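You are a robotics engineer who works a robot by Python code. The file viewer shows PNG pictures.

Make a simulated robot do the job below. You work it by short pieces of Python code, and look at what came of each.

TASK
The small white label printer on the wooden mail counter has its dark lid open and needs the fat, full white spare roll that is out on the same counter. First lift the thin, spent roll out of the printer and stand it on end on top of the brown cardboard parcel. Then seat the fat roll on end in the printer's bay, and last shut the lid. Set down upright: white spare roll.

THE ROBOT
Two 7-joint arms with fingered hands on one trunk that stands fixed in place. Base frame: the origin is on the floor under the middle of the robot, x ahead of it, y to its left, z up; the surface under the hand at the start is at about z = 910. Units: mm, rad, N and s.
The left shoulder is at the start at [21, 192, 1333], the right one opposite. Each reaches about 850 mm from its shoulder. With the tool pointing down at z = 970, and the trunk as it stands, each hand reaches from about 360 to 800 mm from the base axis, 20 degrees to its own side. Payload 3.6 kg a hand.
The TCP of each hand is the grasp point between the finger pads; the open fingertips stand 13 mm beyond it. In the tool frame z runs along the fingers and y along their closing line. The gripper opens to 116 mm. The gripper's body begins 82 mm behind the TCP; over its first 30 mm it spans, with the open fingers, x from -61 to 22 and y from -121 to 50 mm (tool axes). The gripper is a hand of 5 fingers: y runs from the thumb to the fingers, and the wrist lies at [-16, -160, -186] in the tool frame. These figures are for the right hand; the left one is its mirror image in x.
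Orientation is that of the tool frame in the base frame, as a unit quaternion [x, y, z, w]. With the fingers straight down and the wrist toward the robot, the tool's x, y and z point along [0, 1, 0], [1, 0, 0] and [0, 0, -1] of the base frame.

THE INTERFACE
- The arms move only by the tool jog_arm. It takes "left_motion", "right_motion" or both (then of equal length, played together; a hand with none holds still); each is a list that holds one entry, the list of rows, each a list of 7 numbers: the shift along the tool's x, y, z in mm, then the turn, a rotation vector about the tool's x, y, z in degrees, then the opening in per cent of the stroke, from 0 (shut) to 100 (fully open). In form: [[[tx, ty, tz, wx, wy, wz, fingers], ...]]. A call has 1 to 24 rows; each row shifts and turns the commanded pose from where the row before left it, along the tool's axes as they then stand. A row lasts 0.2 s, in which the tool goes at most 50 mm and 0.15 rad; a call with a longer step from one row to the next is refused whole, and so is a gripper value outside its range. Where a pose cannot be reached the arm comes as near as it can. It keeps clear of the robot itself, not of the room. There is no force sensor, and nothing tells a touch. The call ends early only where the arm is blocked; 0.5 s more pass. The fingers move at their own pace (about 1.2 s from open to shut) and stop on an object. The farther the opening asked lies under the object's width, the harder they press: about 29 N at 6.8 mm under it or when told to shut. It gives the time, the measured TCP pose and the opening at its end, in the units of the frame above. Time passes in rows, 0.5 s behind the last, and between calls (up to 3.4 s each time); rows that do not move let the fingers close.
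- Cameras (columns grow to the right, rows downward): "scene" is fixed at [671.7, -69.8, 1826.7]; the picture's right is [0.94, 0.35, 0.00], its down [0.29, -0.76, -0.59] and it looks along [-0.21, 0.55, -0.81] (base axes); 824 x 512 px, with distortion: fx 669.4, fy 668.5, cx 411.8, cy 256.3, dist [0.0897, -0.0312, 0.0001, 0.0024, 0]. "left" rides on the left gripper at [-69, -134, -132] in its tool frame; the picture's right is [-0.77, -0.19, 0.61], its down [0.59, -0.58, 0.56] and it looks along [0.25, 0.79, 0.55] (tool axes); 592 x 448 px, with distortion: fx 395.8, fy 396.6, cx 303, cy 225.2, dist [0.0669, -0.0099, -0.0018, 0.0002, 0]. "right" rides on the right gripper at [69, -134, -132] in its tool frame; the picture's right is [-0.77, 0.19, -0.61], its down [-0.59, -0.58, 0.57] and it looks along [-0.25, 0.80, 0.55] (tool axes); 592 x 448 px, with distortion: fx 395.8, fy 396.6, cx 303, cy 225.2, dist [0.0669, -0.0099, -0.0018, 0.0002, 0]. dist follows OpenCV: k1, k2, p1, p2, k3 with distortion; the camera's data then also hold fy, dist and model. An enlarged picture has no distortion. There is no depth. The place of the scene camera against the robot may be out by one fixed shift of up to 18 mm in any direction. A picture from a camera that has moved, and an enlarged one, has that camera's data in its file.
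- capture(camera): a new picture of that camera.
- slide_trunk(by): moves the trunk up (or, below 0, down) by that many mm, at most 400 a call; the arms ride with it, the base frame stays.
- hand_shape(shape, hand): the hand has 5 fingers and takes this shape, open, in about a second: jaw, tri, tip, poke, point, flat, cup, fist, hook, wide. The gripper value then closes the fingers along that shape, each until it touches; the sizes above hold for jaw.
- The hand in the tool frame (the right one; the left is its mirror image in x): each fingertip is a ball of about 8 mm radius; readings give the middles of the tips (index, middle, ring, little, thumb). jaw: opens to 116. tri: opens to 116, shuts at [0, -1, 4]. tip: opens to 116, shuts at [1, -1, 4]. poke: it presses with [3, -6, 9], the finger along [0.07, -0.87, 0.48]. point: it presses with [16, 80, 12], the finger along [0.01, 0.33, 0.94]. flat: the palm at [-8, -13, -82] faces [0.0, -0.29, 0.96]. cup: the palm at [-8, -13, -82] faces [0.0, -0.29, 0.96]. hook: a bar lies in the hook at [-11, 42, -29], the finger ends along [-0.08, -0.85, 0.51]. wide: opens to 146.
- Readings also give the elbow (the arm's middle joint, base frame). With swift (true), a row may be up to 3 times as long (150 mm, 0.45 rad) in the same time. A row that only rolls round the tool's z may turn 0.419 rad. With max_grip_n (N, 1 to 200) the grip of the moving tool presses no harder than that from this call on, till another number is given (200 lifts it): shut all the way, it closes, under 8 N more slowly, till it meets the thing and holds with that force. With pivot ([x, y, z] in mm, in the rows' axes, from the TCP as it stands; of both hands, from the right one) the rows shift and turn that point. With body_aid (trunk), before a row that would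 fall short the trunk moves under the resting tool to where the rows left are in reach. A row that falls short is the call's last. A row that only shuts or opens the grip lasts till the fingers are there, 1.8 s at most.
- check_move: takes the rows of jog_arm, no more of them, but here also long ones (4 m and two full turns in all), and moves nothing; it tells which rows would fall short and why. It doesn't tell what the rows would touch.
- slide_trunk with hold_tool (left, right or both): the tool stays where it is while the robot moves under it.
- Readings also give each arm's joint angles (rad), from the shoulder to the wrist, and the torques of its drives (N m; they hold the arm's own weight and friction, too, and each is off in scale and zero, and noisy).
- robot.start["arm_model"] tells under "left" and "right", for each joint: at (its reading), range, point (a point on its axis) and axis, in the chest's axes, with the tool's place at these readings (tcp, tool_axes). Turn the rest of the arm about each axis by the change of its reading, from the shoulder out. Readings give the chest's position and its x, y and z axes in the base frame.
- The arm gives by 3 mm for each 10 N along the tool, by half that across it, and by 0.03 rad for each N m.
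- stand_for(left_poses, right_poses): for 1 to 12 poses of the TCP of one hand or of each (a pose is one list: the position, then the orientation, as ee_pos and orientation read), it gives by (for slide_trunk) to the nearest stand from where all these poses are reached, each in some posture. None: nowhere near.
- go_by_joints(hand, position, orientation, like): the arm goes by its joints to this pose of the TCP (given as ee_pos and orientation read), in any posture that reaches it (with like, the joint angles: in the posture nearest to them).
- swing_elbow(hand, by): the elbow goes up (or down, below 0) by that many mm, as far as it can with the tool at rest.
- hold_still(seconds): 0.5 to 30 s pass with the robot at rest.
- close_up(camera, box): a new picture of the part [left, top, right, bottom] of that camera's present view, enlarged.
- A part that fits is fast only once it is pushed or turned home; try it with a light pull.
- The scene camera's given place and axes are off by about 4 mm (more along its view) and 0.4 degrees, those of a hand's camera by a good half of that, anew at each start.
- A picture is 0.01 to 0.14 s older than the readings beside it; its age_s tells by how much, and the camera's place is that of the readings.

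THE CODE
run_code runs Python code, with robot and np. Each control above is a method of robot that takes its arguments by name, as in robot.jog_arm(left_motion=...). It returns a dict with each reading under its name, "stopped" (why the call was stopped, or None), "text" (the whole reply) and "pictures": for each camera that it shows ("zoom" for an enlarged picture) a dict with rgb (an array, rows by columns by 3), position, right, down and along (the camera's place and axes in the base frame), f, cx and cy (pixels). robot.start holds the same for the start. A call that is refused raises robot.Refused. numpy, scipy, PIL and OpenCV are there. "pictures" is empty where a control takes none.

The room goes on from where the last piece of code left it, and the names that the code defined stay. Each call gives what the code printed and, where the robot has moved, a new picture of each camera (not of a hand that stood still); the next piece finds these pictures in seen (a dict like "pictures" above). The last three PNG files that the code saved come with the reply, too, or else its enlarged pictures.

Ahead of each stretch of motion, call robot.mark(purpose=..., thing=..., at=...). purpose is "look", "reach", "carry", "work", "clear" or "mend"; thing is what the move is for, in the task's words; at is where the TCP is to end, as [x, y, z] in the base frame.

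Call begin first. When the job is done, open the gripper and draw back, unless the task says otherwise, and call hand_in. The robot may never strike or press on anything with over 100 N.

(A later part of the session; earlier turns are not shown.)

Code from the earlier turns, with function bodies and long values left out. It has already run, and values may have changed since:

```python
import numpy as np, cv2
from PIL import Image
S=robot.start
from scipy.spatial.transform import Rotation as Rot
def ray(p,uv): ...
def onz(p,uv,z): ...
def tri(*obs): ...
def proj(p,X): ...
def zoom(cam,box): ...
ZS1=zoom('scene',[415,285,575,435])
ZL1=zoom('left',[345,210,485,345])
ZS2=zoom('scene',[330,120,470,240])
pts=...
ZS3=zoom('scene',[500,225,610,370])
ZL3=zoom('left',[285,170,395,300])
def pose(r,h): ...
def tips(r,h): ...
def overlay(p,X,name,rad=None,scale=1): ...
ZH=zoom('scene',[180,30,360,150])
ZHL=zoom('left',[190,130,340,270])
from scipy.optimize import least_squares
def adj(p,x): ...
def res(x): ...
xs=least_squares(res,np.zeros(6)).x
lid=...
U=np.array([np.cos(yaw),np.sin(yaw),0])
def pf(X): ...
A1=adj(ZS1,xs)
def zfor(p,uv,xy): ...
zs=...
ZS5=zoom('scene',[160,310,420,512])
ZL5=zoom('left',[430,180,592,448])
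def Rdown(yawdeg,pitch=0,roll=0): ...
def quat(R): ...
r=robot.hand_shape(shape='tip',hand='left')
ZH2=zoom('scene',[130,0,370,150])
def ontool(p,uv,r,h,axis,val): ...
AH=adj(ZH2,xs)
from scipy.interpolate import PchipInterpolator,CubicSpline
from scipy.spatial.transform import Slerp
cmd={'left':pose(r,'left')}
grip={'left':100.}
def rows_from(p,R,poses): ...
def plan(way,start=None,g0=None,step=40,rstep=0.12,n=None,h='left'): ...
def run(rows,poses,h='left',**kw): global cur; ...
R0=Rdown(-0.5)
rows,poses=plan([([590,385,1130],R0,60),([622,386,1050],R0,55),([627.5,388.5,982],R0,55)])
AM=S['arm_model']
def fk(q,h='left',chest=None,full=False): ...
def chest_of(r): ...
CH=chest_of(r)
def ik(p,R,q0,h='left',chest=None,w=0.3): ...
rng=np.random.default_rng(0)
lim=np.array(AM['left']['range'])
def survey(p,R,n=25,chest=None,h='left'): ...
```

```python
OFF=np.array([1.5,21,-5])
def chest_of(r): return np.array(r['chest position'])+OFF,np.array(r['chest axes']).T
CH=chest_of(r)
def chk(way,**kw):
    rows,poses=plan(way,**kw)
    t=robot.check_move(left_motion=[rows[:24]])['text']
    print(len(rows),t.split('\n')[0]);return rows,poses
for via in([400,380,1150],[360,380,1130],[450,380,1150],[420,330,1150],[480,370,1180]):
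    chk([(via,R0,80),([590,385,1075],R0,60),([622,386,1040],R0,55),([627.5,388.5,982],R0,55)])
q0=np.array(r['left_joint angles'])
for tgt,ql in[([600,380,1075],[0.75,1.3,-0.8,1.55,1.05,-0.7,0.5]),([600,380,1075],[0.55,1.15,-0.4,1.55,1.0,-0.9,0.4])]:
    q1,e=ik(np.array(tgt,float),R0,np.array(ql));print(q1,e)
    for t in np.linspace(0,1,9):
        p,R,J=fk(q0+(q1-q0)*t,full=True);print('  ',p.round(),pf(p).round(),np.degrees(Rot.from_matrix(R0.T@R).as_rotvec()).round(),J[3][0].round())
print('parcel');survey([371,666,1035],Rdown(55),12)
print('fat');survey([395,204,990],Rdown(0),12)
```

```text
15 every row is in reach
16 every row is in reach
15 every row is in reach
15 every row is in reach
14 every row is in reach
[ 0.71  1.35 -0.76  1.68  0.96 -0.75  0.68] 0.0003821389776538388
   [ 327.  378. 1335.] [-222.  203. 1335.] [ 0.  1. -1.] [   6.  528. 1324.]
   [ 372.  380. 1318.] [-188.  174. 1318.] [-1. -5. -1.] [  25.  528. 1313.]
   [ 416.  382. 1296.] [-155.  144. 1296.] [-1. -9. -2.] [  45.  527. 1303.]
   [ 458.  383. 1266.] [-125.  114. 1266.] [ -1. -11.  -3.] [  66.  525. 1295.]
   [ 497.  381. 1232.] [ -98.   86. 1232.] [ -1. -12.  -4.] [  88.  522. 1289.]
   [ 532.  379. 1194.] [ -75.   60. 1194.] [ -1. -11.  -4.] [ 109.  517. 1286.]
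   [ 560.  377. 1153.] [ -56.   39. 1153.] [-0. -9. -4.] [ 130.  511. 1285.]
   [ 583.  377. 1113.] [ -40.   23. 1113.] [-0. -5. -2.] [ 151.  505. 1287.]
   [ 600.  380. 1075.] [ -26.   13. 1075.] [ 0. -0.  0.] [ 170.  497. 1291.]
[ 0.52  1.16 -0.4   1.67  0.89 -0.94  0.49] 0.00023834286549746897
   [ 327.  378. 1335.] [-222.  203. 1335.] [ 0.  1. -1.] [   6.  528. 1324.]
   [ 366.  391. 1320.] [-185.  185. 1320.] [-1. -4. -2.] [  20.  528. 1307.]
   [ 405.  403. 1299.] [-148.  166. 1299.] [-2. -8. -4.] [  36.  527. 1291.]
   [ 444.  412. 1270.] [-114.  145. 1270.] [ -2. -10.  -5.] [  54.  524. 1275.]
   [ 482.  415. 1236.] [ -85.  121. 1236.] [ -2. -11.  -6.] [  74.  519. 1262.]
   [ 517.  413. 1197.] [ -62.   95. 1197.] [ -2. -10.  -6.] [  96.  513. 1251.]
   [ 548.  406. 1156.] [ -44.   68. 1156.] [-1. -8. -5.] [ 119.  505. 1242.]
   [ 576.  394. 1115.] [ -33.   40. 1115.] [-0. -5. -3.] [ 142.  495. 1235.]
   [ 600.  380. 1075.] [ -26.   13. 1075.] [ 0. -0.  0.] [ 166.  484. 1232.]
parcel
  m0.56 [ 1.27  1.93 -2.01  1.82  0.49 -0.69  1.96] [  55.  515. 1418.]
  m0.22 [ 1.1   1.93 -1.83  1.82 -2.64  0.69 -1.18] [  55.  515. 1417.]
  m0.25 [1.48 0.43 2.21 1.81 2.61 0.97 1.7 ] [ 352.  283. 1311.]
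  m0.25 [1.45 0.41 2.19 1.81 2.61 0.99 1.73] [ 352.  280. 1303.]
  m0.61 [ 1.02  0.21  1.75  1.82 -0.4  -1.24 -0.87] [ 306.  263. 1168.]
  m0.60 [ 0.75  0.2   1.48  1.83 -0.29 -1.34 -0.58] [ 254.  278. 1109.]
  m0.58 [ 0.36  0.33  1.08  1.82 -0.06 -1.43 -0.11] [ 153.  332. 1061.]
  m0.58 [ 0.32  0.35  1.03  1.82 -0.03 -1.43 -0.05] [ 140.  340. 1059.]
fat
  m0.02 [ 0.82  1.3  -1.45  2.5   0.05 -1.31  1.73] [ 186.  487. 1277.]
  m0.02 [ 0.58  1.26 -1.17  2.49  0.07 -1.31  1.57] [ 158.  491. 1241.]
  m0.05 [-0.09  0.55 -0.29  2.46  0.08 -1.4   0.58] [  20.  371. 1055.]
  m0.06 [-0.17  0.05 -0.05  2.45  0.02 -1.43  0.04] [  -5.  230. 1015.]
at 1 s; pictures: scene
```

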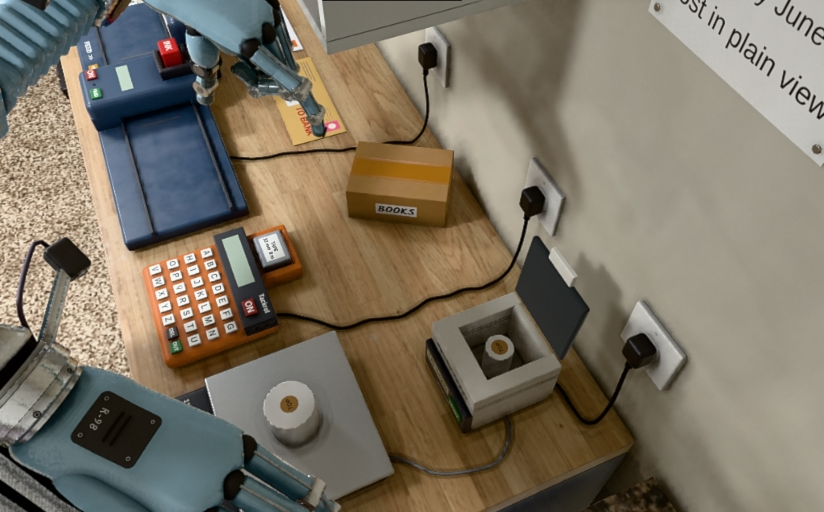

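```python
rows,poses=chk([([455,376,1165],R0,80),([580,381,1085],R0,66),([618,385,1042],R0,62)])
robot.mark(purpose='reach',thing='thin spent roll',at=[627.5,388.5,984])
cur=run(rows,poses)
ZSa=zoom('scene',[380,200,620,420])
ZLa=zoom('left',[220,190,470,440])
```

```text
13 every row is in reach
stopped None | pos [ 619.4  382.6 1043.9] err [ 1.4 -2.4  1.9] roterr [ 0.16  0.16 -0.18] open 73.1
tips [[-0.7, 43.9, 3.9], [8.8, -21.1, -40.2], [25.1, -26.9, -50.9], [36.3, -28.8, -59.9], [0.0, -44.9, 5.0]] 
q [0.504, 1.094, -0.382, 1.559, 0.874, -0.878, 0.391] tau [13.91, 11.89, 7.62, 3.63, -0.22, 0.96, -0.16] elbow [169.3, 450.9, 1219.1] chest [17.9, 10.2, 1333.9]
at 5 s; pictures: scene, left, 037_zoom.png, 038_zoom.png
```

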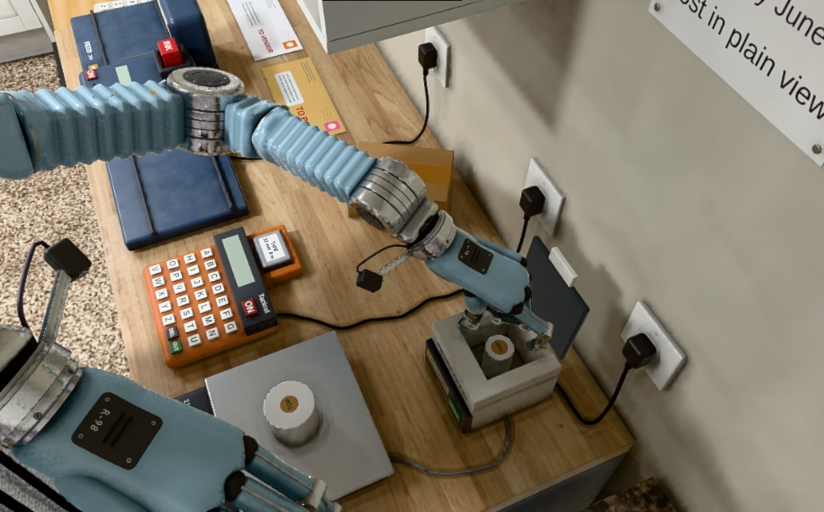

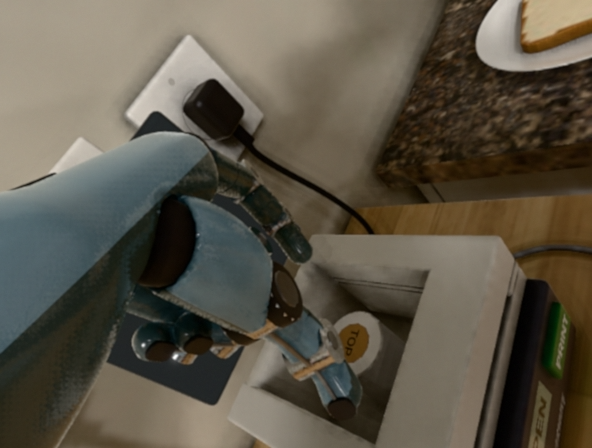

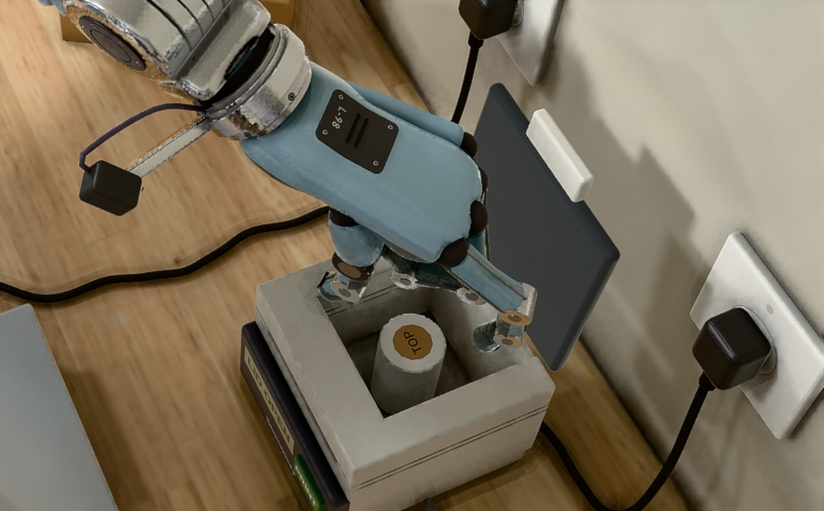

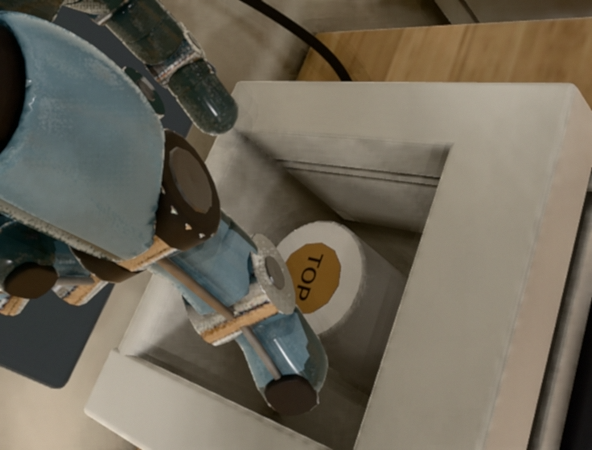

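```python
r1=cur
near={'inFR':(452,144),'roll':(312,277),'inBL':(117,350),'oFR':(574,86),'oBR':(238,83),'oBL':(85,412)}
for k,uv in near.items():
    print(k,'scene+near',*tri((A1,pts[k][0]),(ZLa,uv)),'| left+near',*tri((ZL1,pts[k][1]),(ZLa,uv)))
ZSb=zoom('scene',[450,270,580,370])
overlay(adj(ZSb,xs),tips(cur,'left'),'a.png',8)
overlay(ZLa,tips(cur,'left'),'b.png',8)
Image.fromarray(ZSb['rgb']).save('c.png')
```

```text
inFR scene+near [ 626.75  327.09 1002.61] [0.19455666763492868, 0.19455666763500465] | left+near [ 613.45  326.2  1018.99] [0.5345143415471856, 0.5345143415471474]
roll scene+near [627.24 389.8  985.66] [0.08543103734804162, 0.08543103734800798] | left+near [623.08 387.61 992.61] [0.9834193401535152, 0.9834193401535457]
inBL scene+near [636.23 462.31 998.88] [0.9802324981923309, 0.980232498192541] | left+near [ 630.97  457.48 1007.06] [1.1372862895599987, 1.1372862895597833]
oFR scene+near [ 621.06  290.65 1001.01] [0.020697637022248826, 0.02069763702207424] | left+near [ 608.79  292.59 1017.04] [0.2731707836423611, 0.273170783642317]
oBR scene+near [ 712.05  383.67 1003.34] [0.2652370522230381, 0.2652370522232258] | left+near [ 708.61  382.48 1006.64] [0.5107979696916652, 0.5107979696916493]
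oBL scene+near [621.97 478.69 998.49] [1.3822234932828696, 1.3822234932827686] | left+near [ 615.37  471.96 1007.99] [0.44257491483535966, 0.44257491483556466]
at 5 s; pictures: a.png, b.png, c.png
```

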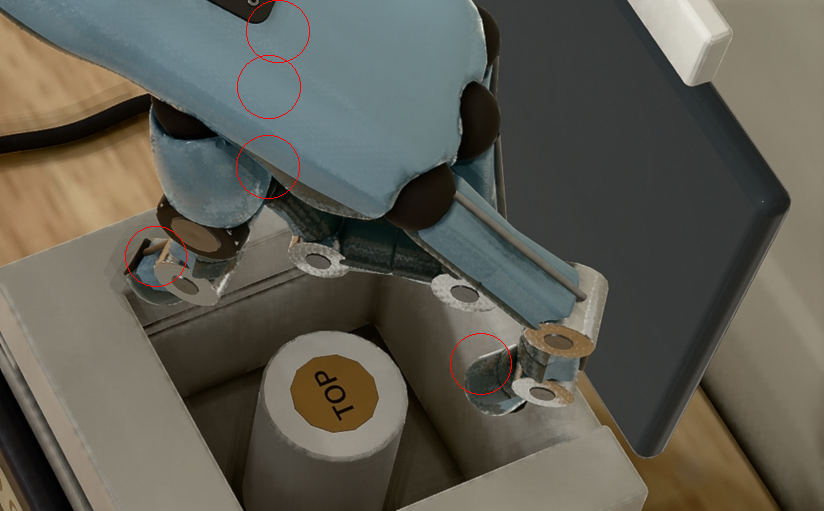

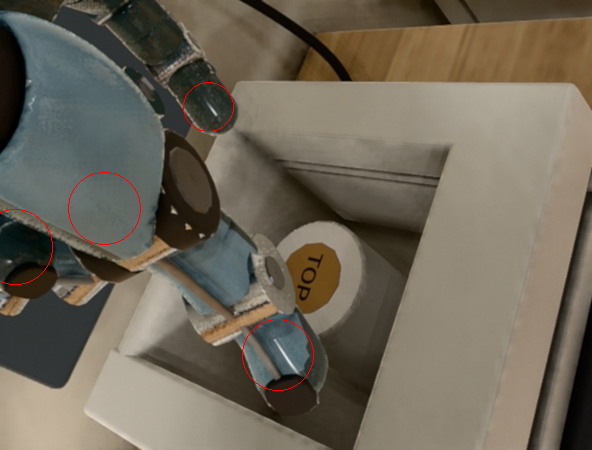

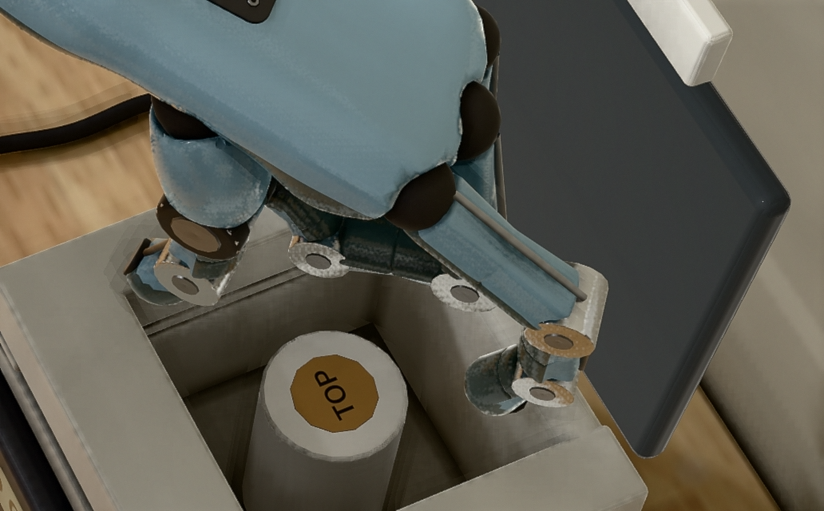

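```python
def adjL(p,rd,xm,xp):
    # xm: mount error in tool frame, xp: pose noise in base frame
    P,R=pose(rd,'left');q=dict(p)
    Rm=R@Rot.from_rotvec(np.radians(xm[3:])).as_matrix()@R.T
    Rp=Rot.from_rotvec(np.radians(xp[3:])).as_matrix()
    q['position']=P+xp[:3]+Rp@(np.array(p['position'])+R@xm[:3]-P)
    for k in('right','down','along'): q[k]=Rp@Rm@np.array(p[k])
    return q
reads={'S':S,'r0':r,'r1':r1}
obs=[] # (name, pic, readkey or None, uv, sigma mm)
for k,(a,b) in pts.items():
    sg=0.5 if k in('inFL','inFR','roll','inBL','inBR') else 1.2
    obs+=[(k,ZS1,None,a,sg),(k,ZL1,'S',b,sg)]
    if k in near: obs.append((k,ZLa,'r1',near[k],sg))
for k,(a,b) in lid.items(): obs+=[(k,ZS3,None,a,1.2),(k,ZL3,'S',b,1.2)]
obs+=[('botL',ZLa,'r1',(58,385),1.2)]
obs+=[('sc1',ZS5,None,(525,54),1),('sc1',ZL5,'S',(467,397),1),('sc2',ZS5,None,(675,413),1),('sc2',ZL5,'S',(523,104),1)]
tobs=[(ZH,None,'S',4,(138,283),1.5),(ZH,None,'S',0,(598,441),1.5),(ZHL,'S','S',0,(420,291),1),(ZHL,'S','S',1,(346,347),1),
(ZH2,None,'r0',0,(640,437),1.2),(ZH2,None,'r0',4,(258,331),1.5),(ZH2,None,'r0',1,(373,236),1.2),
(ZSb,None,'r1',0,(493,385),1.2),(ZSb,None,'r1',4,(156,272),2),(ZLa,'r1','r1',0,(210,108),1),(ZLa,'r1','r1',4,(289,370),2)]
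def bundle(extra=None):
    names=sorted({o[0] for o in obs});rk=list(reads)
    X0=[tri(*[(o[1],o[3]) for o in obs if o[0]==n])[0] for n in names]
    def un(x): return x[:6],x[6:12],dict(zip(rk,x[12:12+6*len(rk)].reshape(-1,6))),dict(zip(names,x[12+6*len(rk):].reshape(-1,3)))
    def f(x):
        a,m,ps,X=un(x);out=[]
        cam=lambda p,k: adj(p,a) if k is None else adjL(p,reads[k],m,ps[k])
        for n,p,k,uv,sg in obs:
            o,d=ray(cam(p,k),uv);out+=list(np.cross(X[n]-o,d)/sg)
        for p,k,kk,i,uv,sg in tobs:
            o,d=ray(cam(p,k),uv);out+=list(np.cross(tips(reads[kk],'left')[i]+ps[kk][:3]-o,d)/sg)
        out+=list(a[:3]/10)+list(a[3:]/0.3)+list(m[:3]/1.5)+list(m[3:]/0.2)
        for k in rk: out+=list(ps[k][:3]/0.8)+list(ps[k][3:]/0.12)
        if extra: out+=extra(X)
        return np.array(out)
    s=least_squares(f,np.r_[np.zeros(12+6*len(rk)),np.ravel(X0)])
    print('cost',s.cost,len(s.fun));return un(s.x)
def flat(X): 
    zz=np.array([X[k][2] for k in('inFL','inFR','inBL','inBR')]);return list((zz-zz.mean())/0.7)+[(X['sc1'][2]-X['sc2'][2])/1.0]
xa,xm,xps,XX=bundle(flat)
print(xa,xm,xps)
for k,v in XX.items(): print(k,v,pf(v))
AH=adj(ZSb,xa)
for n,uv,xv in[('iMCP',(420,197),-10),('iPIP',(558,342),-14),('iDIP',(543,392),-11),('itip',(493,385),0),('mPIP',(463,293),0),('mDIP',(318,260),0),('tMCP',(200,235),-12),('tIP',(186,285),-10),('ttip',(156,272),0)]:
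    print(n,ontool(AH,uv,r1,'left',0,xv))
```

```text
cost 15.158536850014288 185
[ 0.04 -0.58 -9.3   0.03  0.08  0.36] [ 1.    1.22 -0.31  0.05  0.12  0.14] {'S': array([-0.45, -0.06, -0.03, -0.01,  0.05, -0.02]), 'r0': array([ 0.2 ,  0.12, -0.02, -0.  , -0.  ,  0.  ]), 'r1': array([ 0.25, -0.06,  0.11,  0.04, -0.01, -0.04])}
botL [ 620.06  469.42 1022.41] [  51.41   62.94 1022.41]
botR [ 705.37  384.52 1021.68] [  52.76  -57.42 1021.68]
inBL [ 632.12  458.2  1007.35] [  52.15   46.47 1007.35]
inBR [ 694.62  396.8  1007.17] [  53.7   -41.12 1007.17]
inFL [ 563.28  388.94 1007.66] [ -45.5    45.32 1007.66]
inFR [ 623.49  327.67 1008.08] [ -45.5   -40.58 1008.08]
oBL [ 618.04  473.81 1006.69] [  53.05   67.48 1006.69]
oBR [ 706.87  382.67 1008.99] [  52.53  -59.78 1008.99]
oFL [ 525.7   384.74 1003.5 ] [ -75.24   68.67 1003.5 ]
oFR [ 618.    292.24 1006.51] [ -74.24  -62.   1006.51]
roll [623.5  388.36 993.29] [ -2.95   2.7  993.29]
sc1 [383.68 354.96 942.89] [-197.41  146.98  942.89]
sc2 [545.51 191.59 943.16] [-196.5   -82.98  943.16]
tabR [ 689.03  420.97 1155.65] [  66.64  -19.97 1155.65]
topL [ 629.11  477.98 1138.13] [  63.87   62.69 1138.13]
topR [ 715.33  393.81 1136.07] [  66.36  -57.77 1136.07]
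iMCP [-10.    15.5  -81.91]
iPIP [-14.    56.1  -45.21]
iDIP [-11.    56.41 -14.86]
itip [ 0.   44.    8.89]
mPIP [  0.    30.53 -29.9 ]
mDIP [  0.    -6.48 -23.04]
tMCP [-12.   -35.01 -36.61]
tIP [-10.   -37.16  -7.14]
ttip [  0.   -47.63   8.82]
at 5 s; pictures: none, as the robot has not moved
```

```python
def camL(p,rd): return adjL(p,rd,xm,np.zeros(6))
ZLi=zoom('left',[255,205,345,280]);ZLt=zoom('left',[285,335,395,430])
def totool(X,rd): P,R=pose(rd,'left');return R.T@(X-P)
for n,a,b in[('itip',(494,385),(210,108)),('ttip',(156,274),(290,372)),('tMCP',(196,235),(191,181)),('tIP',(184,285),(274,272))]:
    X,e=tri((adj(ZSb,xa),a),(camL(ZLa,r1),b));print(n,totool(X,r1),e)
overlay(camL(ZLi,r1),tips(r1,'left'),'a.png',8)
overlay(camL(ZLt,r1),tips(r1,'left'),'b.png',8)
overlay(adj(ZSb,xa),tips(r1,'left'),'c.png',8)
```

```text
itip [-1.21 44.35  4.27] [1.1751520781195075, 1.1751520781194895]
ttip [ -0.17 -47.26   7.68] [0.925682818670308, 0.9256828186701153]
tMCP [-16.86 -34.94 -45.2 ] [0.5190836279085828, 0.5190836279084743]
tIP [-12.35 -37.06 -11.84] [0.46725819692935655, 0.4672581969296602]
at 5 s; pictures: a.png, b.png, c.png
```

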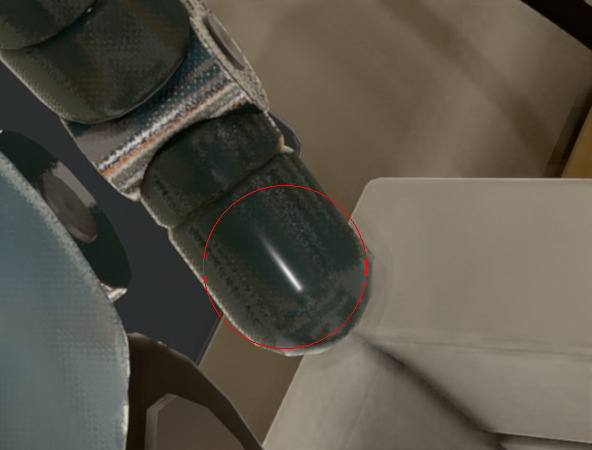

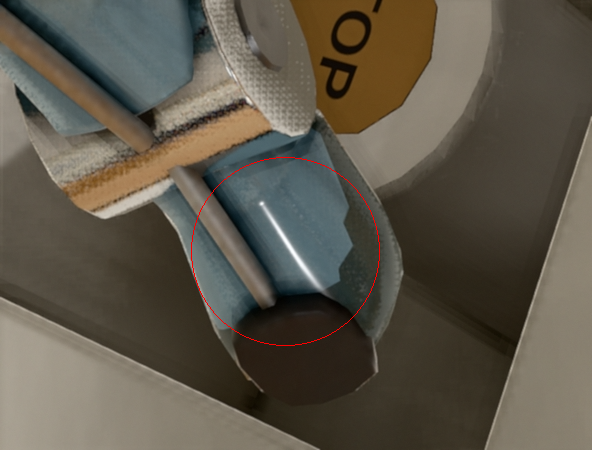

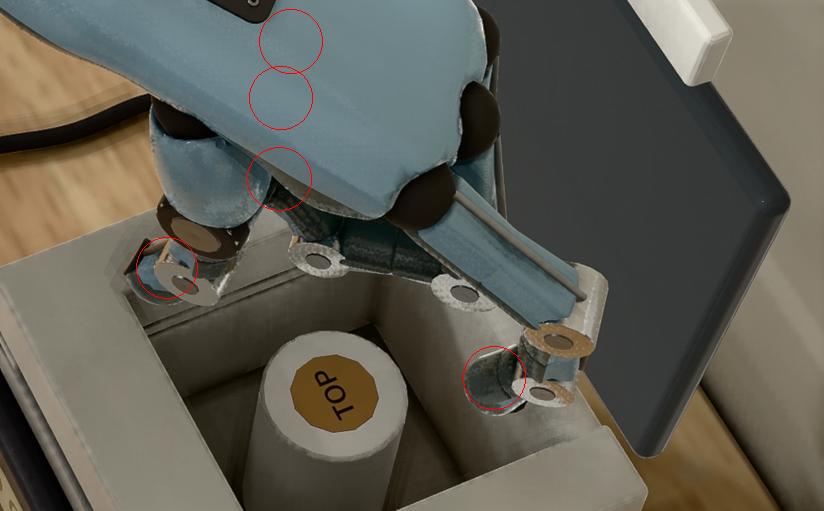

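```python
C=np.array([623.7,388.4,0])
RT=Rdown(-0.5,-5)
cmd['left']=pose(cur,'left')
rows,poses=plan([([622.5,388.4,1012],RT,44)],n=4)
robot.mark(purpose='reach',thing='thin spent roll',at=[622.5,388.4,988])
cur=run(rows,poses);r2=cur
def look(rd,sbox,lbox,X=None,rad=8):
    global zs,zl
    zs=zoom('scene',sbox);zl=zoom('left',lbox)
    T=tips(rd,'left')[[0,4]]
    overlay(adj(zs,xa),T,'a.png',8);overlay(camL(zl,rd),T,'b.png',8)
    print('tips',T,'\nin printer frame',pf(T[0]),pf(T[1]))
look(cur,[445,285,575,385],[220,210,440,410])
```

```text
stopped None | pos [ 621.5  389.6 1011.6] err [-1.   1.2 -0.4] roterr [-0.11 -0.06  0.06] open 51.0
tips [[-0.3, 30.0, 4.8], [10.3, -20.4, -41.0], [25.0, -25.6, -52.2], [37.4, -29.2, -61.0], [0.4, -36.4, 4.8]] 
q [0.407, 1.04, -0.358, 1.531, 0.777, -0.709, 0.391] tau [12.32, 11.9, 7.73, 4.93, -0.16, 1.09, -0.12] elbow [151.9, 448.0, 1192.9] chest [18.0, 10.1, 1333.9]
tips [[ 651.8   389.   1009.49]
 [ 585.68  390.35 1003.58]] 
in printer frame [  20.46  -19.27 1009.49] [ -25.75   28.04 1003.58]
at 6 s; pictures: scene, left, a.png, b.png
```

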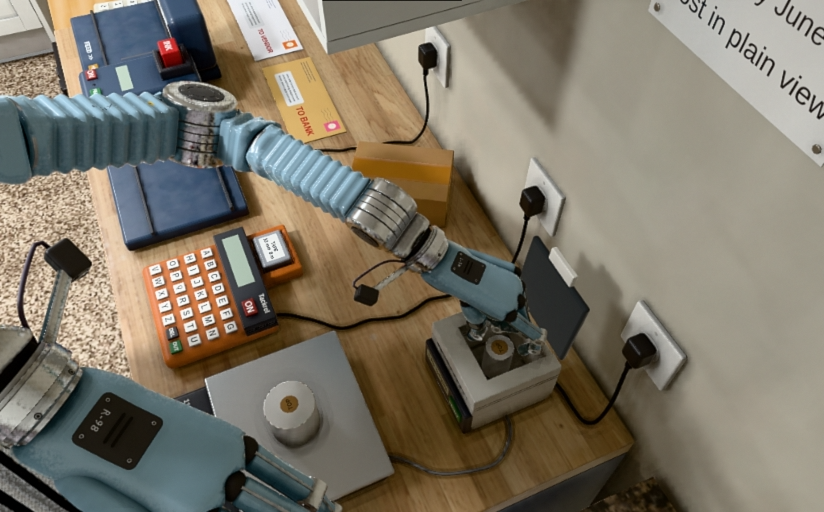

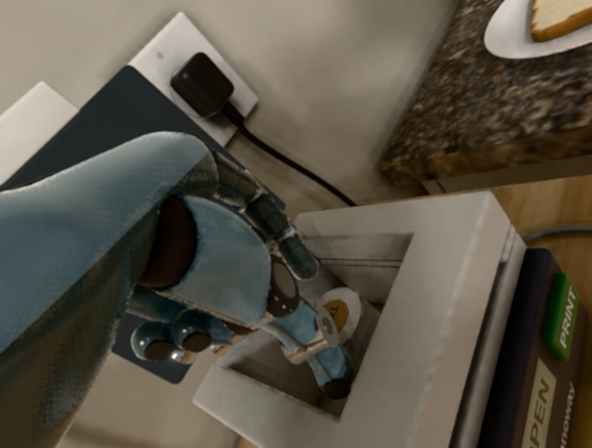

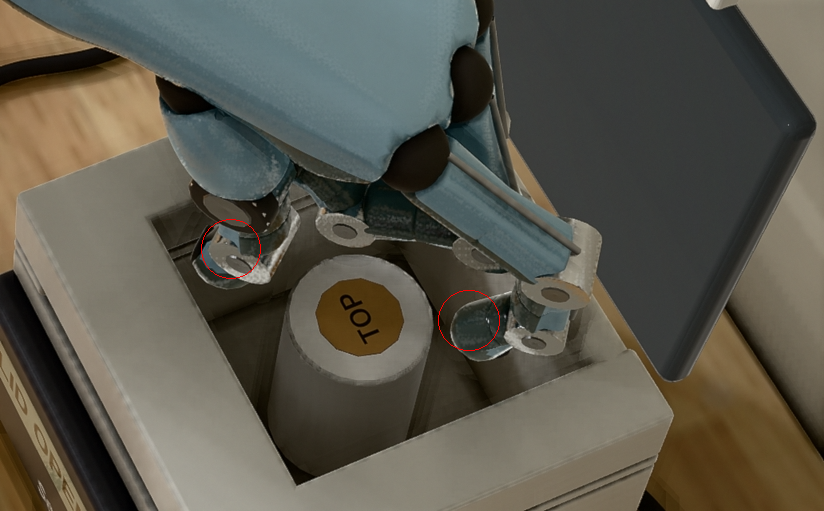

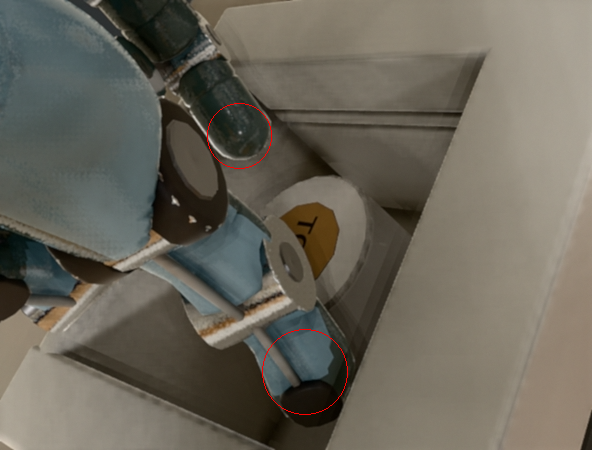

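```python
a=adj(zs,xa);b=camL(zl,r2)
for n,p,q in[('itip',(480,330),(240,130)),('ttip',(222,260),(310,388)),('tIP',(235,263),(291,261)),('roll',(359,317),(305,243)),('inFR',(296,486),(490,50)),('inBL',(0,0),(37,347))]:
    if p==(0,0): print(n,pf(onz(b,q,1007.5)));continue
    X,e=tri((a,p),(b,q));print(n,X,'pf',pf(X),'tool',totool(X,r2),np.round(e,1))
for n,uv,xv in[('iPIP',(556,294),-14),('iDIP',(535,341),-11),('mDIP',(343,230),0)]:
    print(n,ontool(a,uv,r2,'left',0,xv))
c=robot.capture(camera='left');print(c['text'])
```

```text
itip [ 655.28  388.55 1008.21] pf [  22.63  -22.03 1008.21] tool [-0.71 33.35  6.38] [0.5 0.5]
ttip [ 583.99  389.97 1000.21] pf [ -27.22   28.96 1000.21] tool [  0.01 -38.38   8.  ] [1.7 1.7]
tIP [ 590.06  375.85 1024.19] pf [ -32.79   14.62 1024.19] tool [-14.08 -30.06 -15.31] [0.8 0.8]
roll [623.43 387.16 995.  ] pf [ -1.06  -0.69 995.  ] tool [-2.4   0.47 16.71] [0.3 0.3]
inFR [ 623.39  327.25 1009.14] pf [ -43.08  -43.4  1009.14] tool [-62.32   2.28   2.73] [0.4 0.4]
inBL [  57.56   44.05 1007.5 ]
iPIP [-14.    54.1  -43.89]
iDIP [-11.    49.76 -13.11]
mDIP [  0.    -5.25 -21.68]
taken
at 6 s; pictures: none, as the robot has not moved
```

```python
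cmd['left']=(cmd['left'][0]*0.5+pose(cur,'left')[0]*0.5,RT)
rows,poses=plan([([623.8,387.8,990],RT,44)],n=4)
p2=[(np.array([625.5,387.8,990]),RT,38),(np.array([625.5,387.8,990]),RT,0)]
rows+=rows_from(poses[-1][0],RT,p2);poses+=p2
cur=run(rows,poses,max_grip_n=15);r3=cur
look(cur,[445,285,575,385],[220,210,440,410])
```

```text
stopped None | pos [625.1 386.9 990.3] err [-0.4 -0.9  0.3] roterr [-0.11 -0.06  0.06] open 37.8
tips [[-0.3, 25.5, 5.1], [8.8, -19.9, -44.2], [25.3, -27.4, -59.7], [36.7, -28.7, -67.6], [-0.9, -26.0, 5.1]] 
q [0.408, 0.998, -0.375, 1.477, 0.754, -0.667, 0.372] tau [12.28, 12.45, 7.34, 4.72, -0.01, 1.03, -0.23] elbow [155.3, 438.0, 1179.6] chest [18.2, 10.0, 1333.9]
tips [[650.95 386.34 987.49]
 [599.65 386.25 982.91]] 
in printer frame [ 17.99 -20.57 987.49] [-18.66  15.32 982.91]
at 8 s; pictures: scene, left, a.png, b.png
```

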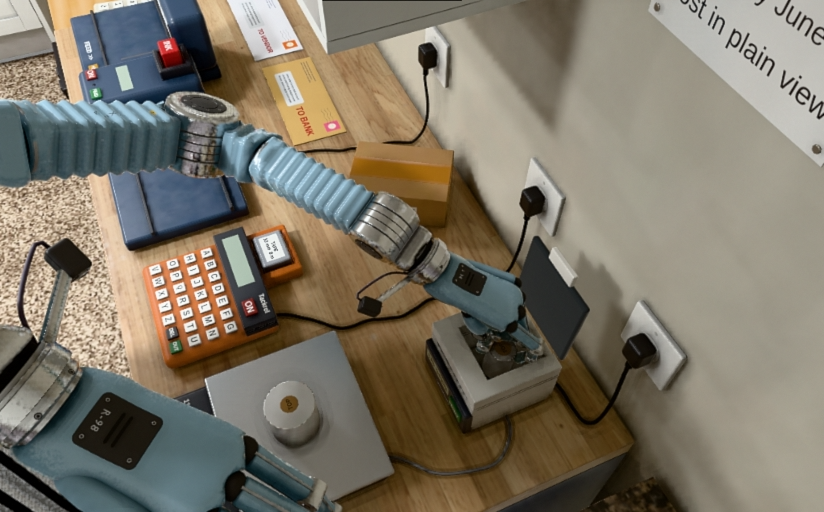

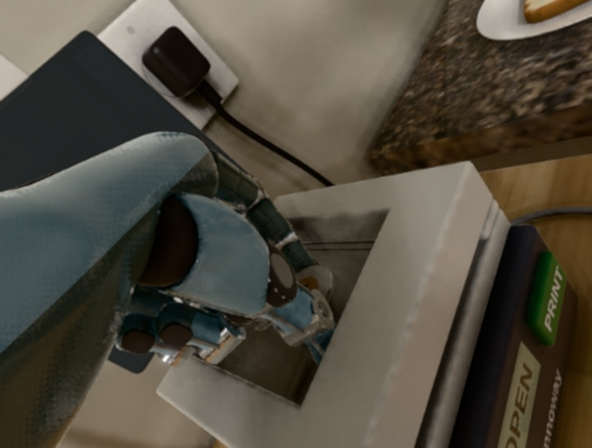

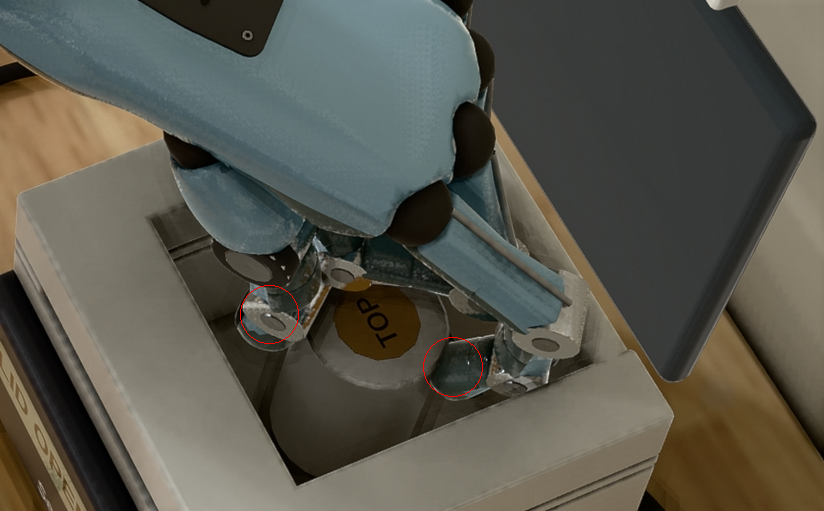

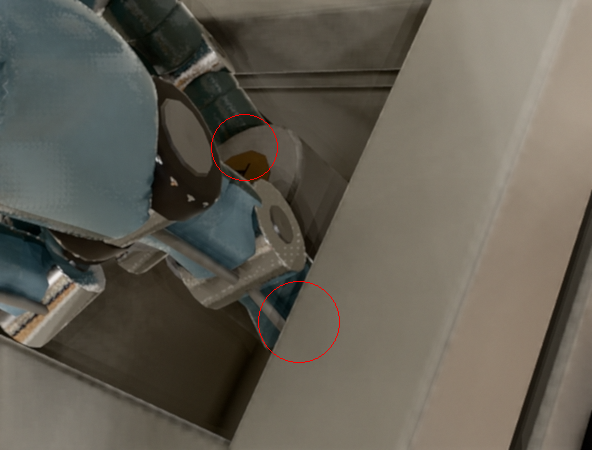

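```python
robot.mark(purpose='carry',thing='thin spent roll',at=[371,666,1036])
rows,poses=plan([([624,387.5,1045],RT,0),([612,385,1098],RT,0)],step=28)
cur=run(rows,poses);r4=cur
look(cur,[440,250,600,390],[220,210,460,440])
```

```text
stopped None | pos [ 611.4  384.6 1098.5] err [-0.6 -0.4  0.5] roterr [-0.11 -0.06  0.06] open 29.3
tips [[-0.3, 25.5, 5.1], [8.8, -19.9, -44.2], [26.1, -24.6, -64.9], [38.5, -26.8, -70.5], [-0.9, -26.0, 5.1]] 
q [0.447, 1.171, -0.284, 1.693, 0.873, -0.88, 0.45] tau [12.8, 12.87, 8.49, 3.7, -0.12, 1.13, -0.23] elbow [148.3, 467.4, 1229.7] chest [17.8, 10.2, 1333.9]
tips [[ 637.25  384.04 1095.69]
 [ 585.95  383.95 1091.11]] 
in printer frame [   6.61  -12.61 1095.69] [ -30.05   23.28 1091.11]
at 10 s; pictures: scene, left, a.png, b.png
```

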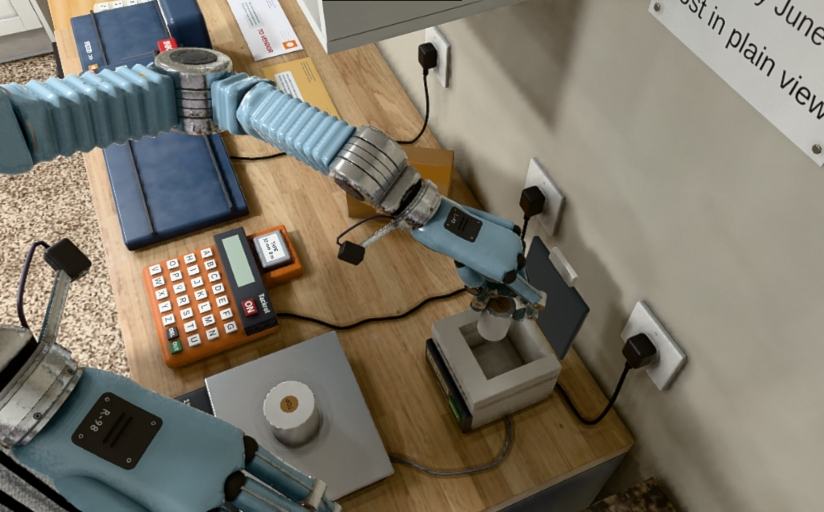

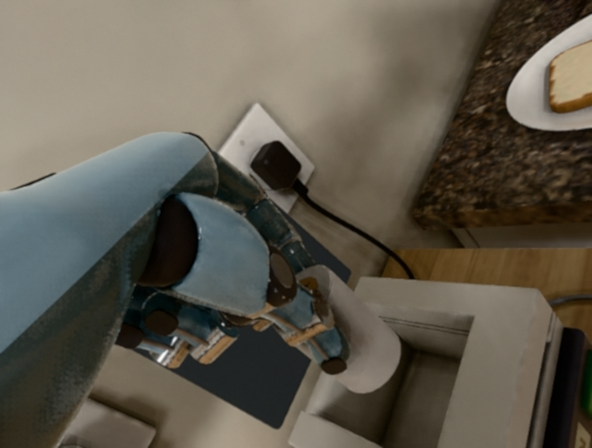

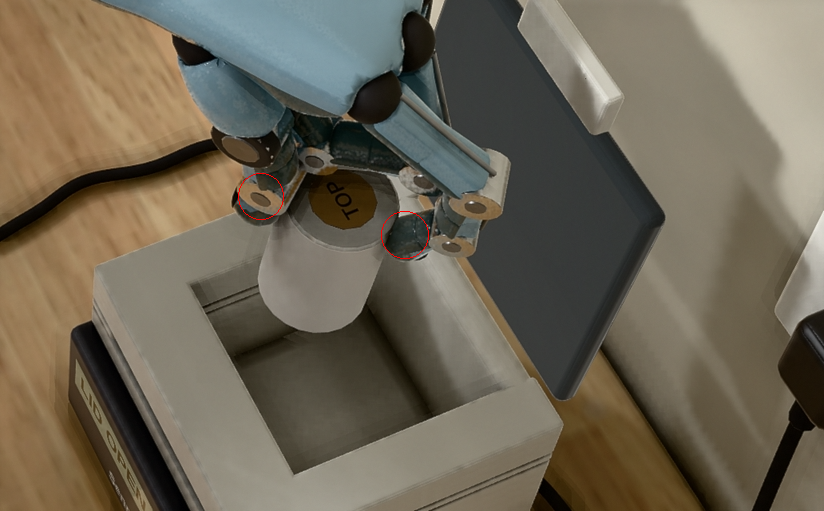

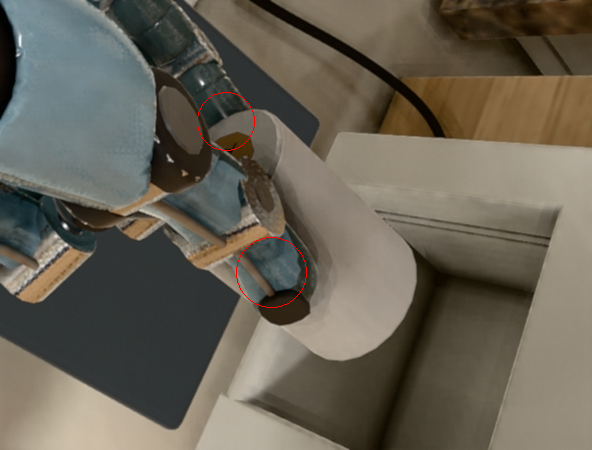

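```python
def fitcyl(data,top0,r0,h0,ax0=(0,0),sr=0.5,sh=1.5):
    def un(x):
        ax=np.array([x[3],x[4],-1.]);ax/=np.linalg.norm(ax);return x[:3],ax,x[5],x[6]
    def f(x):
        T,ax,rr,h=un(x);out=[]
        for p,kind,uvs in data:
            for uv in uvs:
                o,d=ray(p,uv)
                if kind=='c': out+=list(np.cross(T-o,d)*2)
                elif kind=='side':
                    n=np.cross(d,ax);n/=np.linalg.norm(n);out.append(abs((T-o)@n)-rr)
                else:
                    c=T if kind=='top' else T+h*ax
                    X=o+d*((c-o)@ax)/(d@ax);out.append((np.linalg.norm(X-c)-rr)*0.8)
        return np.r_[out,(x[5]-r0)/sr,(x[6]-h0)/sh]
    s=least_squares(f,np.r_[top0,ax0,r0,h0]);print('res',np.round(s.fun,1));return un(s.x)
def cylpts(T,ax,rr,h,n=36):
    e1=np.cross(ax,[1,0,0]);e1/=np.linalg.norm(e1);e2=np.cross(ax,e1);t=np.linspace(0,2*np.pi,n,endpoint=False)
    c=rr*(np.outer(np.cos(t),e1)+np.outer(np.sin(t),e2));return np.r_[T+c,T+h*ax+c]
a=adj(zs,xa);b=camL(zl,r4)
cy=fitcyl([(a,'c',[(343,200)]),(a,'top',[(293,217),(340,247),(397,205)]),(a,'bot',[(260,290),(275,316),(318,332),(350,322)]),(a,'side',[(268,240),(378,262),(366,298)]),
 (b,'top',[(250,110),(275,130),(279,160)]),(b,'side',[(330,165),(380,217),(292,333)]),(b,'bot',[(416,275),(405,318),(375,348),(333,360)])],[614,385,1103],20,62)
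print(cy);T,ax,rr,h=cy
P,R=pose(r4,'left');print('tool top',R.T@(T-P),'axis',R.T@ax,'tilt deg',np.degrees(np.arccos(-ax[2])))
overlay(a,cylpts(*cy),'a.png');overlay(b,cylpts(*cy),'b.png')
A2=adj(ZS2,xa)
for zb in(910,913):
  for top,bot in[((181,303),(193,413)),((609,347),(603,457))]:
    B=onz(A2,bot,zb);print(B,zfor(A2,top,B))
PC=np.array([onz(A2,uv,978.5) for uv in[(181,303),(609,347),(641,129),(235,90)]]);print(PC,PC.mean(0))
sc=adj(S['pictures']['scene'],xa)
print('printer bottom',zfor(adj(ZS1,xa),(333,490),XX['oFR']))
zc=zoom('scene',[280,0,560,100])
```

```text
res [-0.2 -0.5 -0.3 -0.3 -0.5 -0.5 -0.   0.1 -0.3 -0.1  0.5 -0.6  0.1 -0.5 -1.1  0.9  0.9  0.3  0.  -0.4 -0.2 -0.5 -0.  -0.8 -1.2]
(array([ 613.64,  386.07, 1101.78]), array([-0.08, -0.01, -1.  ]), np.float64(19.594859394207738), np.float64(60.21926040035276))
tool top [ 1.49  2.51 -3.07] axis [-0.01 -0.16  0.99] tilt deg 4.39650301176367
[298.69 586.3  910.  ] [299.16 586.56 977.58]
[463.53 624.95 910.  ] [463.23 624.86 978.11]
[299.93 584.13 913.  ] [300.39 584.39 980.35]
[464.21 622.65 913.  ] [463.92 622.57 980.89]
[[299.57 585.84 978.5 ]
 [463.33 624.54 978.5 ]
 [436.52 740.48 978.5 ]
 [271.7  701.42 978.5 ]] [367.78 663.07 978.5 ]
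printer bottom [619.78 292.5  919.93]
at 10 s; pictures: a.png, b.png
```

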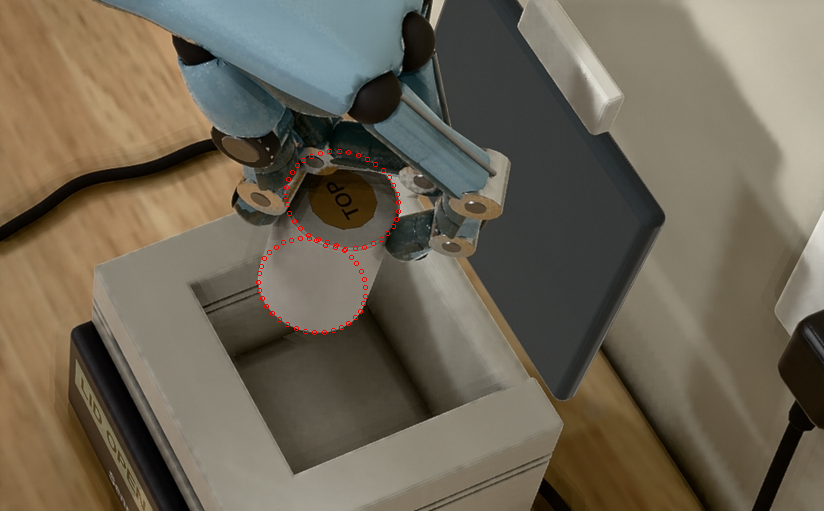

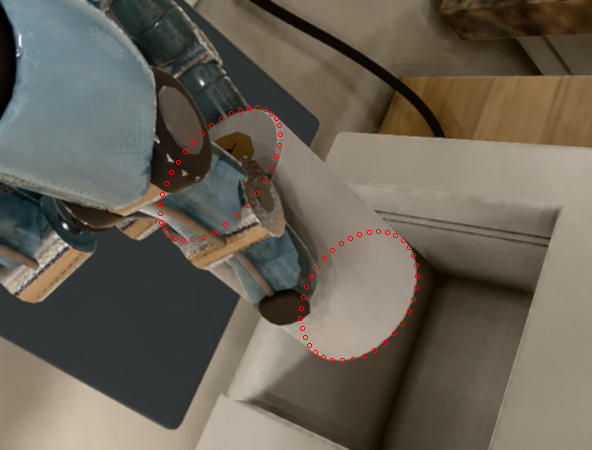

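```python
zc=zoom('scene',[280,0,560,170])
def onu(p,uv,u):
    o,d=ray(p,uv);return o+d*(u-(o-C)@U)/(d@U)
for uv in[(634,441),(376,45),(480,205)]: print(pf(onz(sc,uv,912)))
for uv in [(510,0),(330,52)]:
    print(uv,[pf(onu(sc,uv,u)) for u in (130,-50,-100,-150)])
```

```text
[ 128.69 -164.43  912.  ]
[126.92 793.49 912.  ]
[129.34 300.66 912.  ]
(510, 0) [array([ 130.  ,  293.57, 1315.86]), array([ -50.  ,   11.27, 1532.2 ]), array([-100.  ,  -67.15, 1592.3 ]), array([-150.  , -145.56, 1652.39])]
(330, 52) [array([ 130.  , 1188.42,  619.6 ]), array([ -50.  ,  520.13, 1136.27]), array([-100.  ,  334.49, 1279.79]), array([-150.  ,  148.86, 1423.31])]
at 10 s; pictures: 057_zoom.png
```

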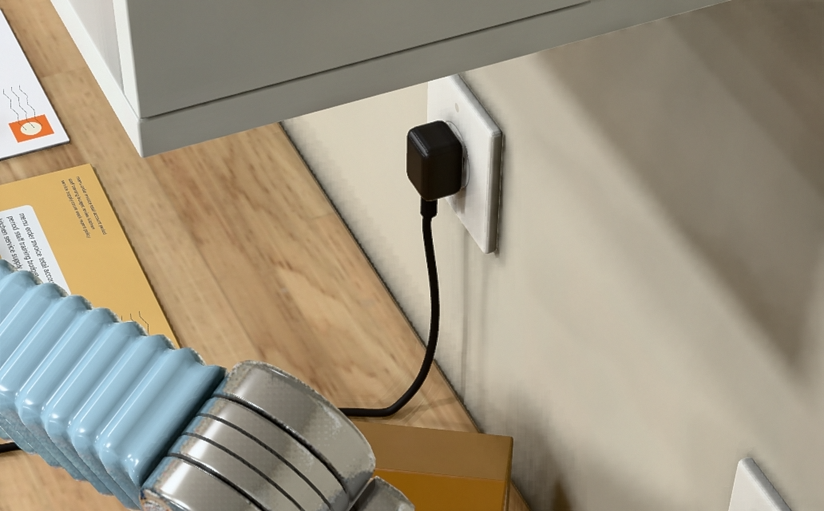

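```python
print('shelf from left cam',pf(onu(S['pictures']['left'],(47,176),129)))
RP=Rdown(35,-9.3)
tT=R.T@(T-P);tA=R.T@ax;tB=tT+61*tA
print('axis at place',RP@tA)
pp=np.array([368,663,981.])-RP@tB;print(pp)
rows,poses=chk([([520,450,1100],Rdown(8,-7),0),([400,620,1085],Rdown(30,-9),0),(pp+[0,0,22],RP,0)],step=36)
robot.mark(purpose='carry',thing='thin spent roll',at=pp.tolist())
cur=run(rows,poses);r5=cur
look(cur,[320,90,490,240],[200,190,500,448])
```

```text
shelf from left cam [ 129.    154.15 1424.56]
axis at place [ 0.   -0.01 -1.  ]
[ 366.95  661.31 1038.56]
13 every row is in reach
stopped None | pos [ 363.6  664.2 1059.2] err [-3.35  2.89 -1.36] roterr [ 0.   -0.22  0.12] open 35.0
tips [[-0.3, 26.6, 4.7], [8.8, -19.8, -45.1], [26.1, -24.6, -64.9], [37.9, -26.8, -72.1], [-1.0, -26.2, 3.8]] 
q [-0.607, 1.129, 0.536, 1.822, 0.62, -0.698, 0.752] tau [2.12, 12.68, 8.26, 3.91, -0.39, 1.01, -0.15] elbow [-84.4, 475.1, 1244.2] chest [6.5, 27.5, 1335.0]
tips [[ 385.94  679.39 1058.86]
 [ 343.47  648.93 1051.22]] 
in printer frame [  34.37  374.2  1058.86] [ -17.26  382.24 1051.22]
at 13 s; pictures: scene, right, left, a.png, b.png
```

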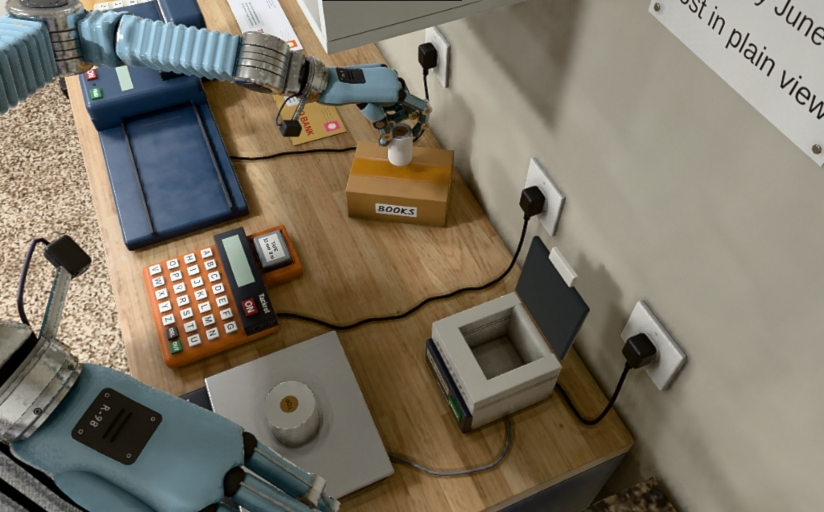

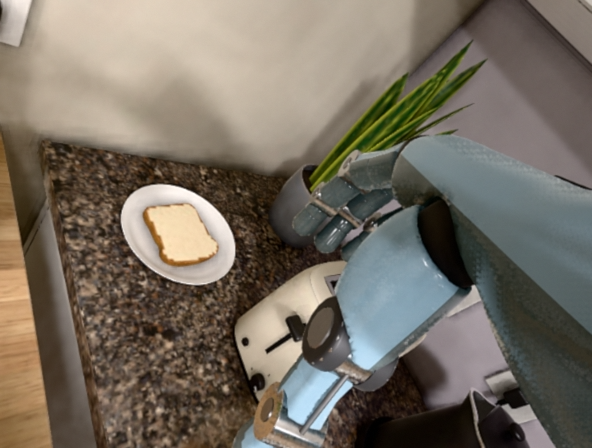

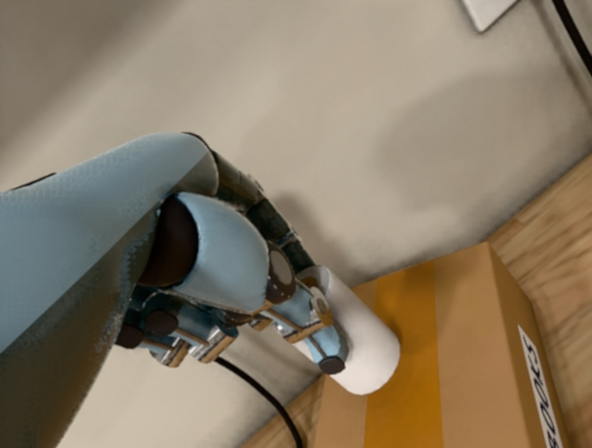

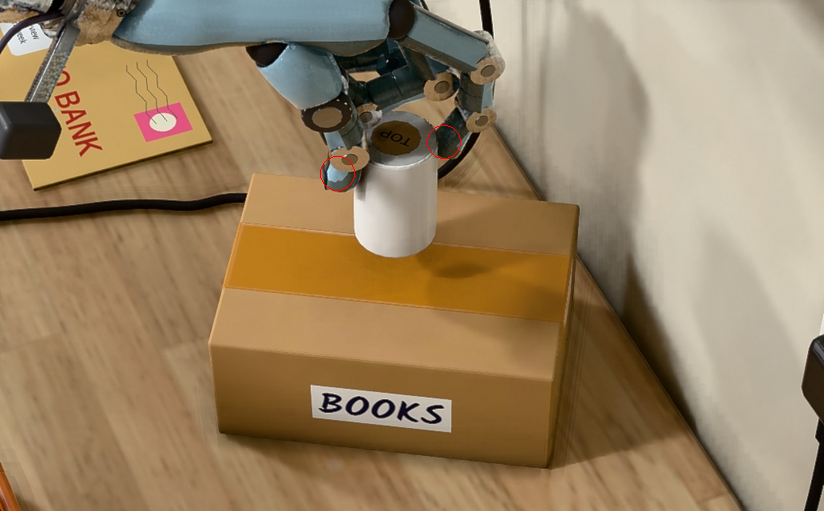

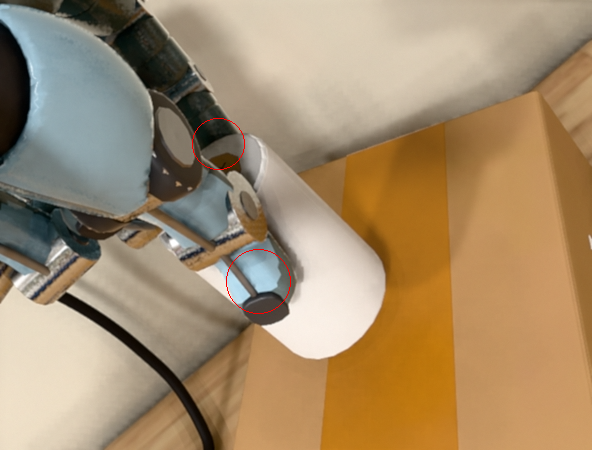

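```python
a=adj(zs,xa);b=camL(zl,r5)
for n,p,q in[('corner',(555,381),(538,92)),('tape1',(565,323),(444,124)),('tape2',(572,257),(346,155))]:
    print(n,*tri((a,p),(b,q)))
cy=fitcyl([(a,'c',[(395,138)]),(a,'top',[(395,168),(433,140)]),(a,'bot',[(362,244),(395,257),(428,246)]),(a,'side',[(354,205),(437,185),(437,220)]),
 (b,'top',[(240,133),(262,152)]),(b,'side',[(300,175),(350,225),(275,333)]),(b,'bot',[(385,285),(375,322),(348,347),(318,359)])],[364,665,1062],20,61)
print(cy,'bottom',cy[0]+cy[1]*cy[3])
P,R=pose(r5,'left');print('tool top',R.T@(cy[0]-P),'axis',R.T@cy[1])
```

```text
corner [464.07 624.8  976.56] [0.6354470951319563, 0.6354470951321142]
tape1 [456.25 661.92 976.33] [0.8655484307544176, 0.8655484307541076]
tape2 [445.34 704.62 978.23] [0.09905120701567167, 0.09905120701576657]
res [ 0.3 -0.4 -0.5  0.3 -1.3 -0.4 -0.9 -0.5  0.4  0.2  0.2 -0.8 -0.2  0.7  0.5 -0.4 -0.   0.7  0.1  0.4 -0.2 -0.6]
(array([ 365.15,  668.17, 1064.09]), array([ 0.  , -0.01, -1.  ]), np.float64(19.877535216869397), np.float64(60.10471508451917)) bottom [ 365.43  667.37 1003.99]
tool top [ 2.36  4.28 -4.27] axis [-0.01 -0.17  0.99]
at 13 s; pictures: none, as the robot has not moved
```

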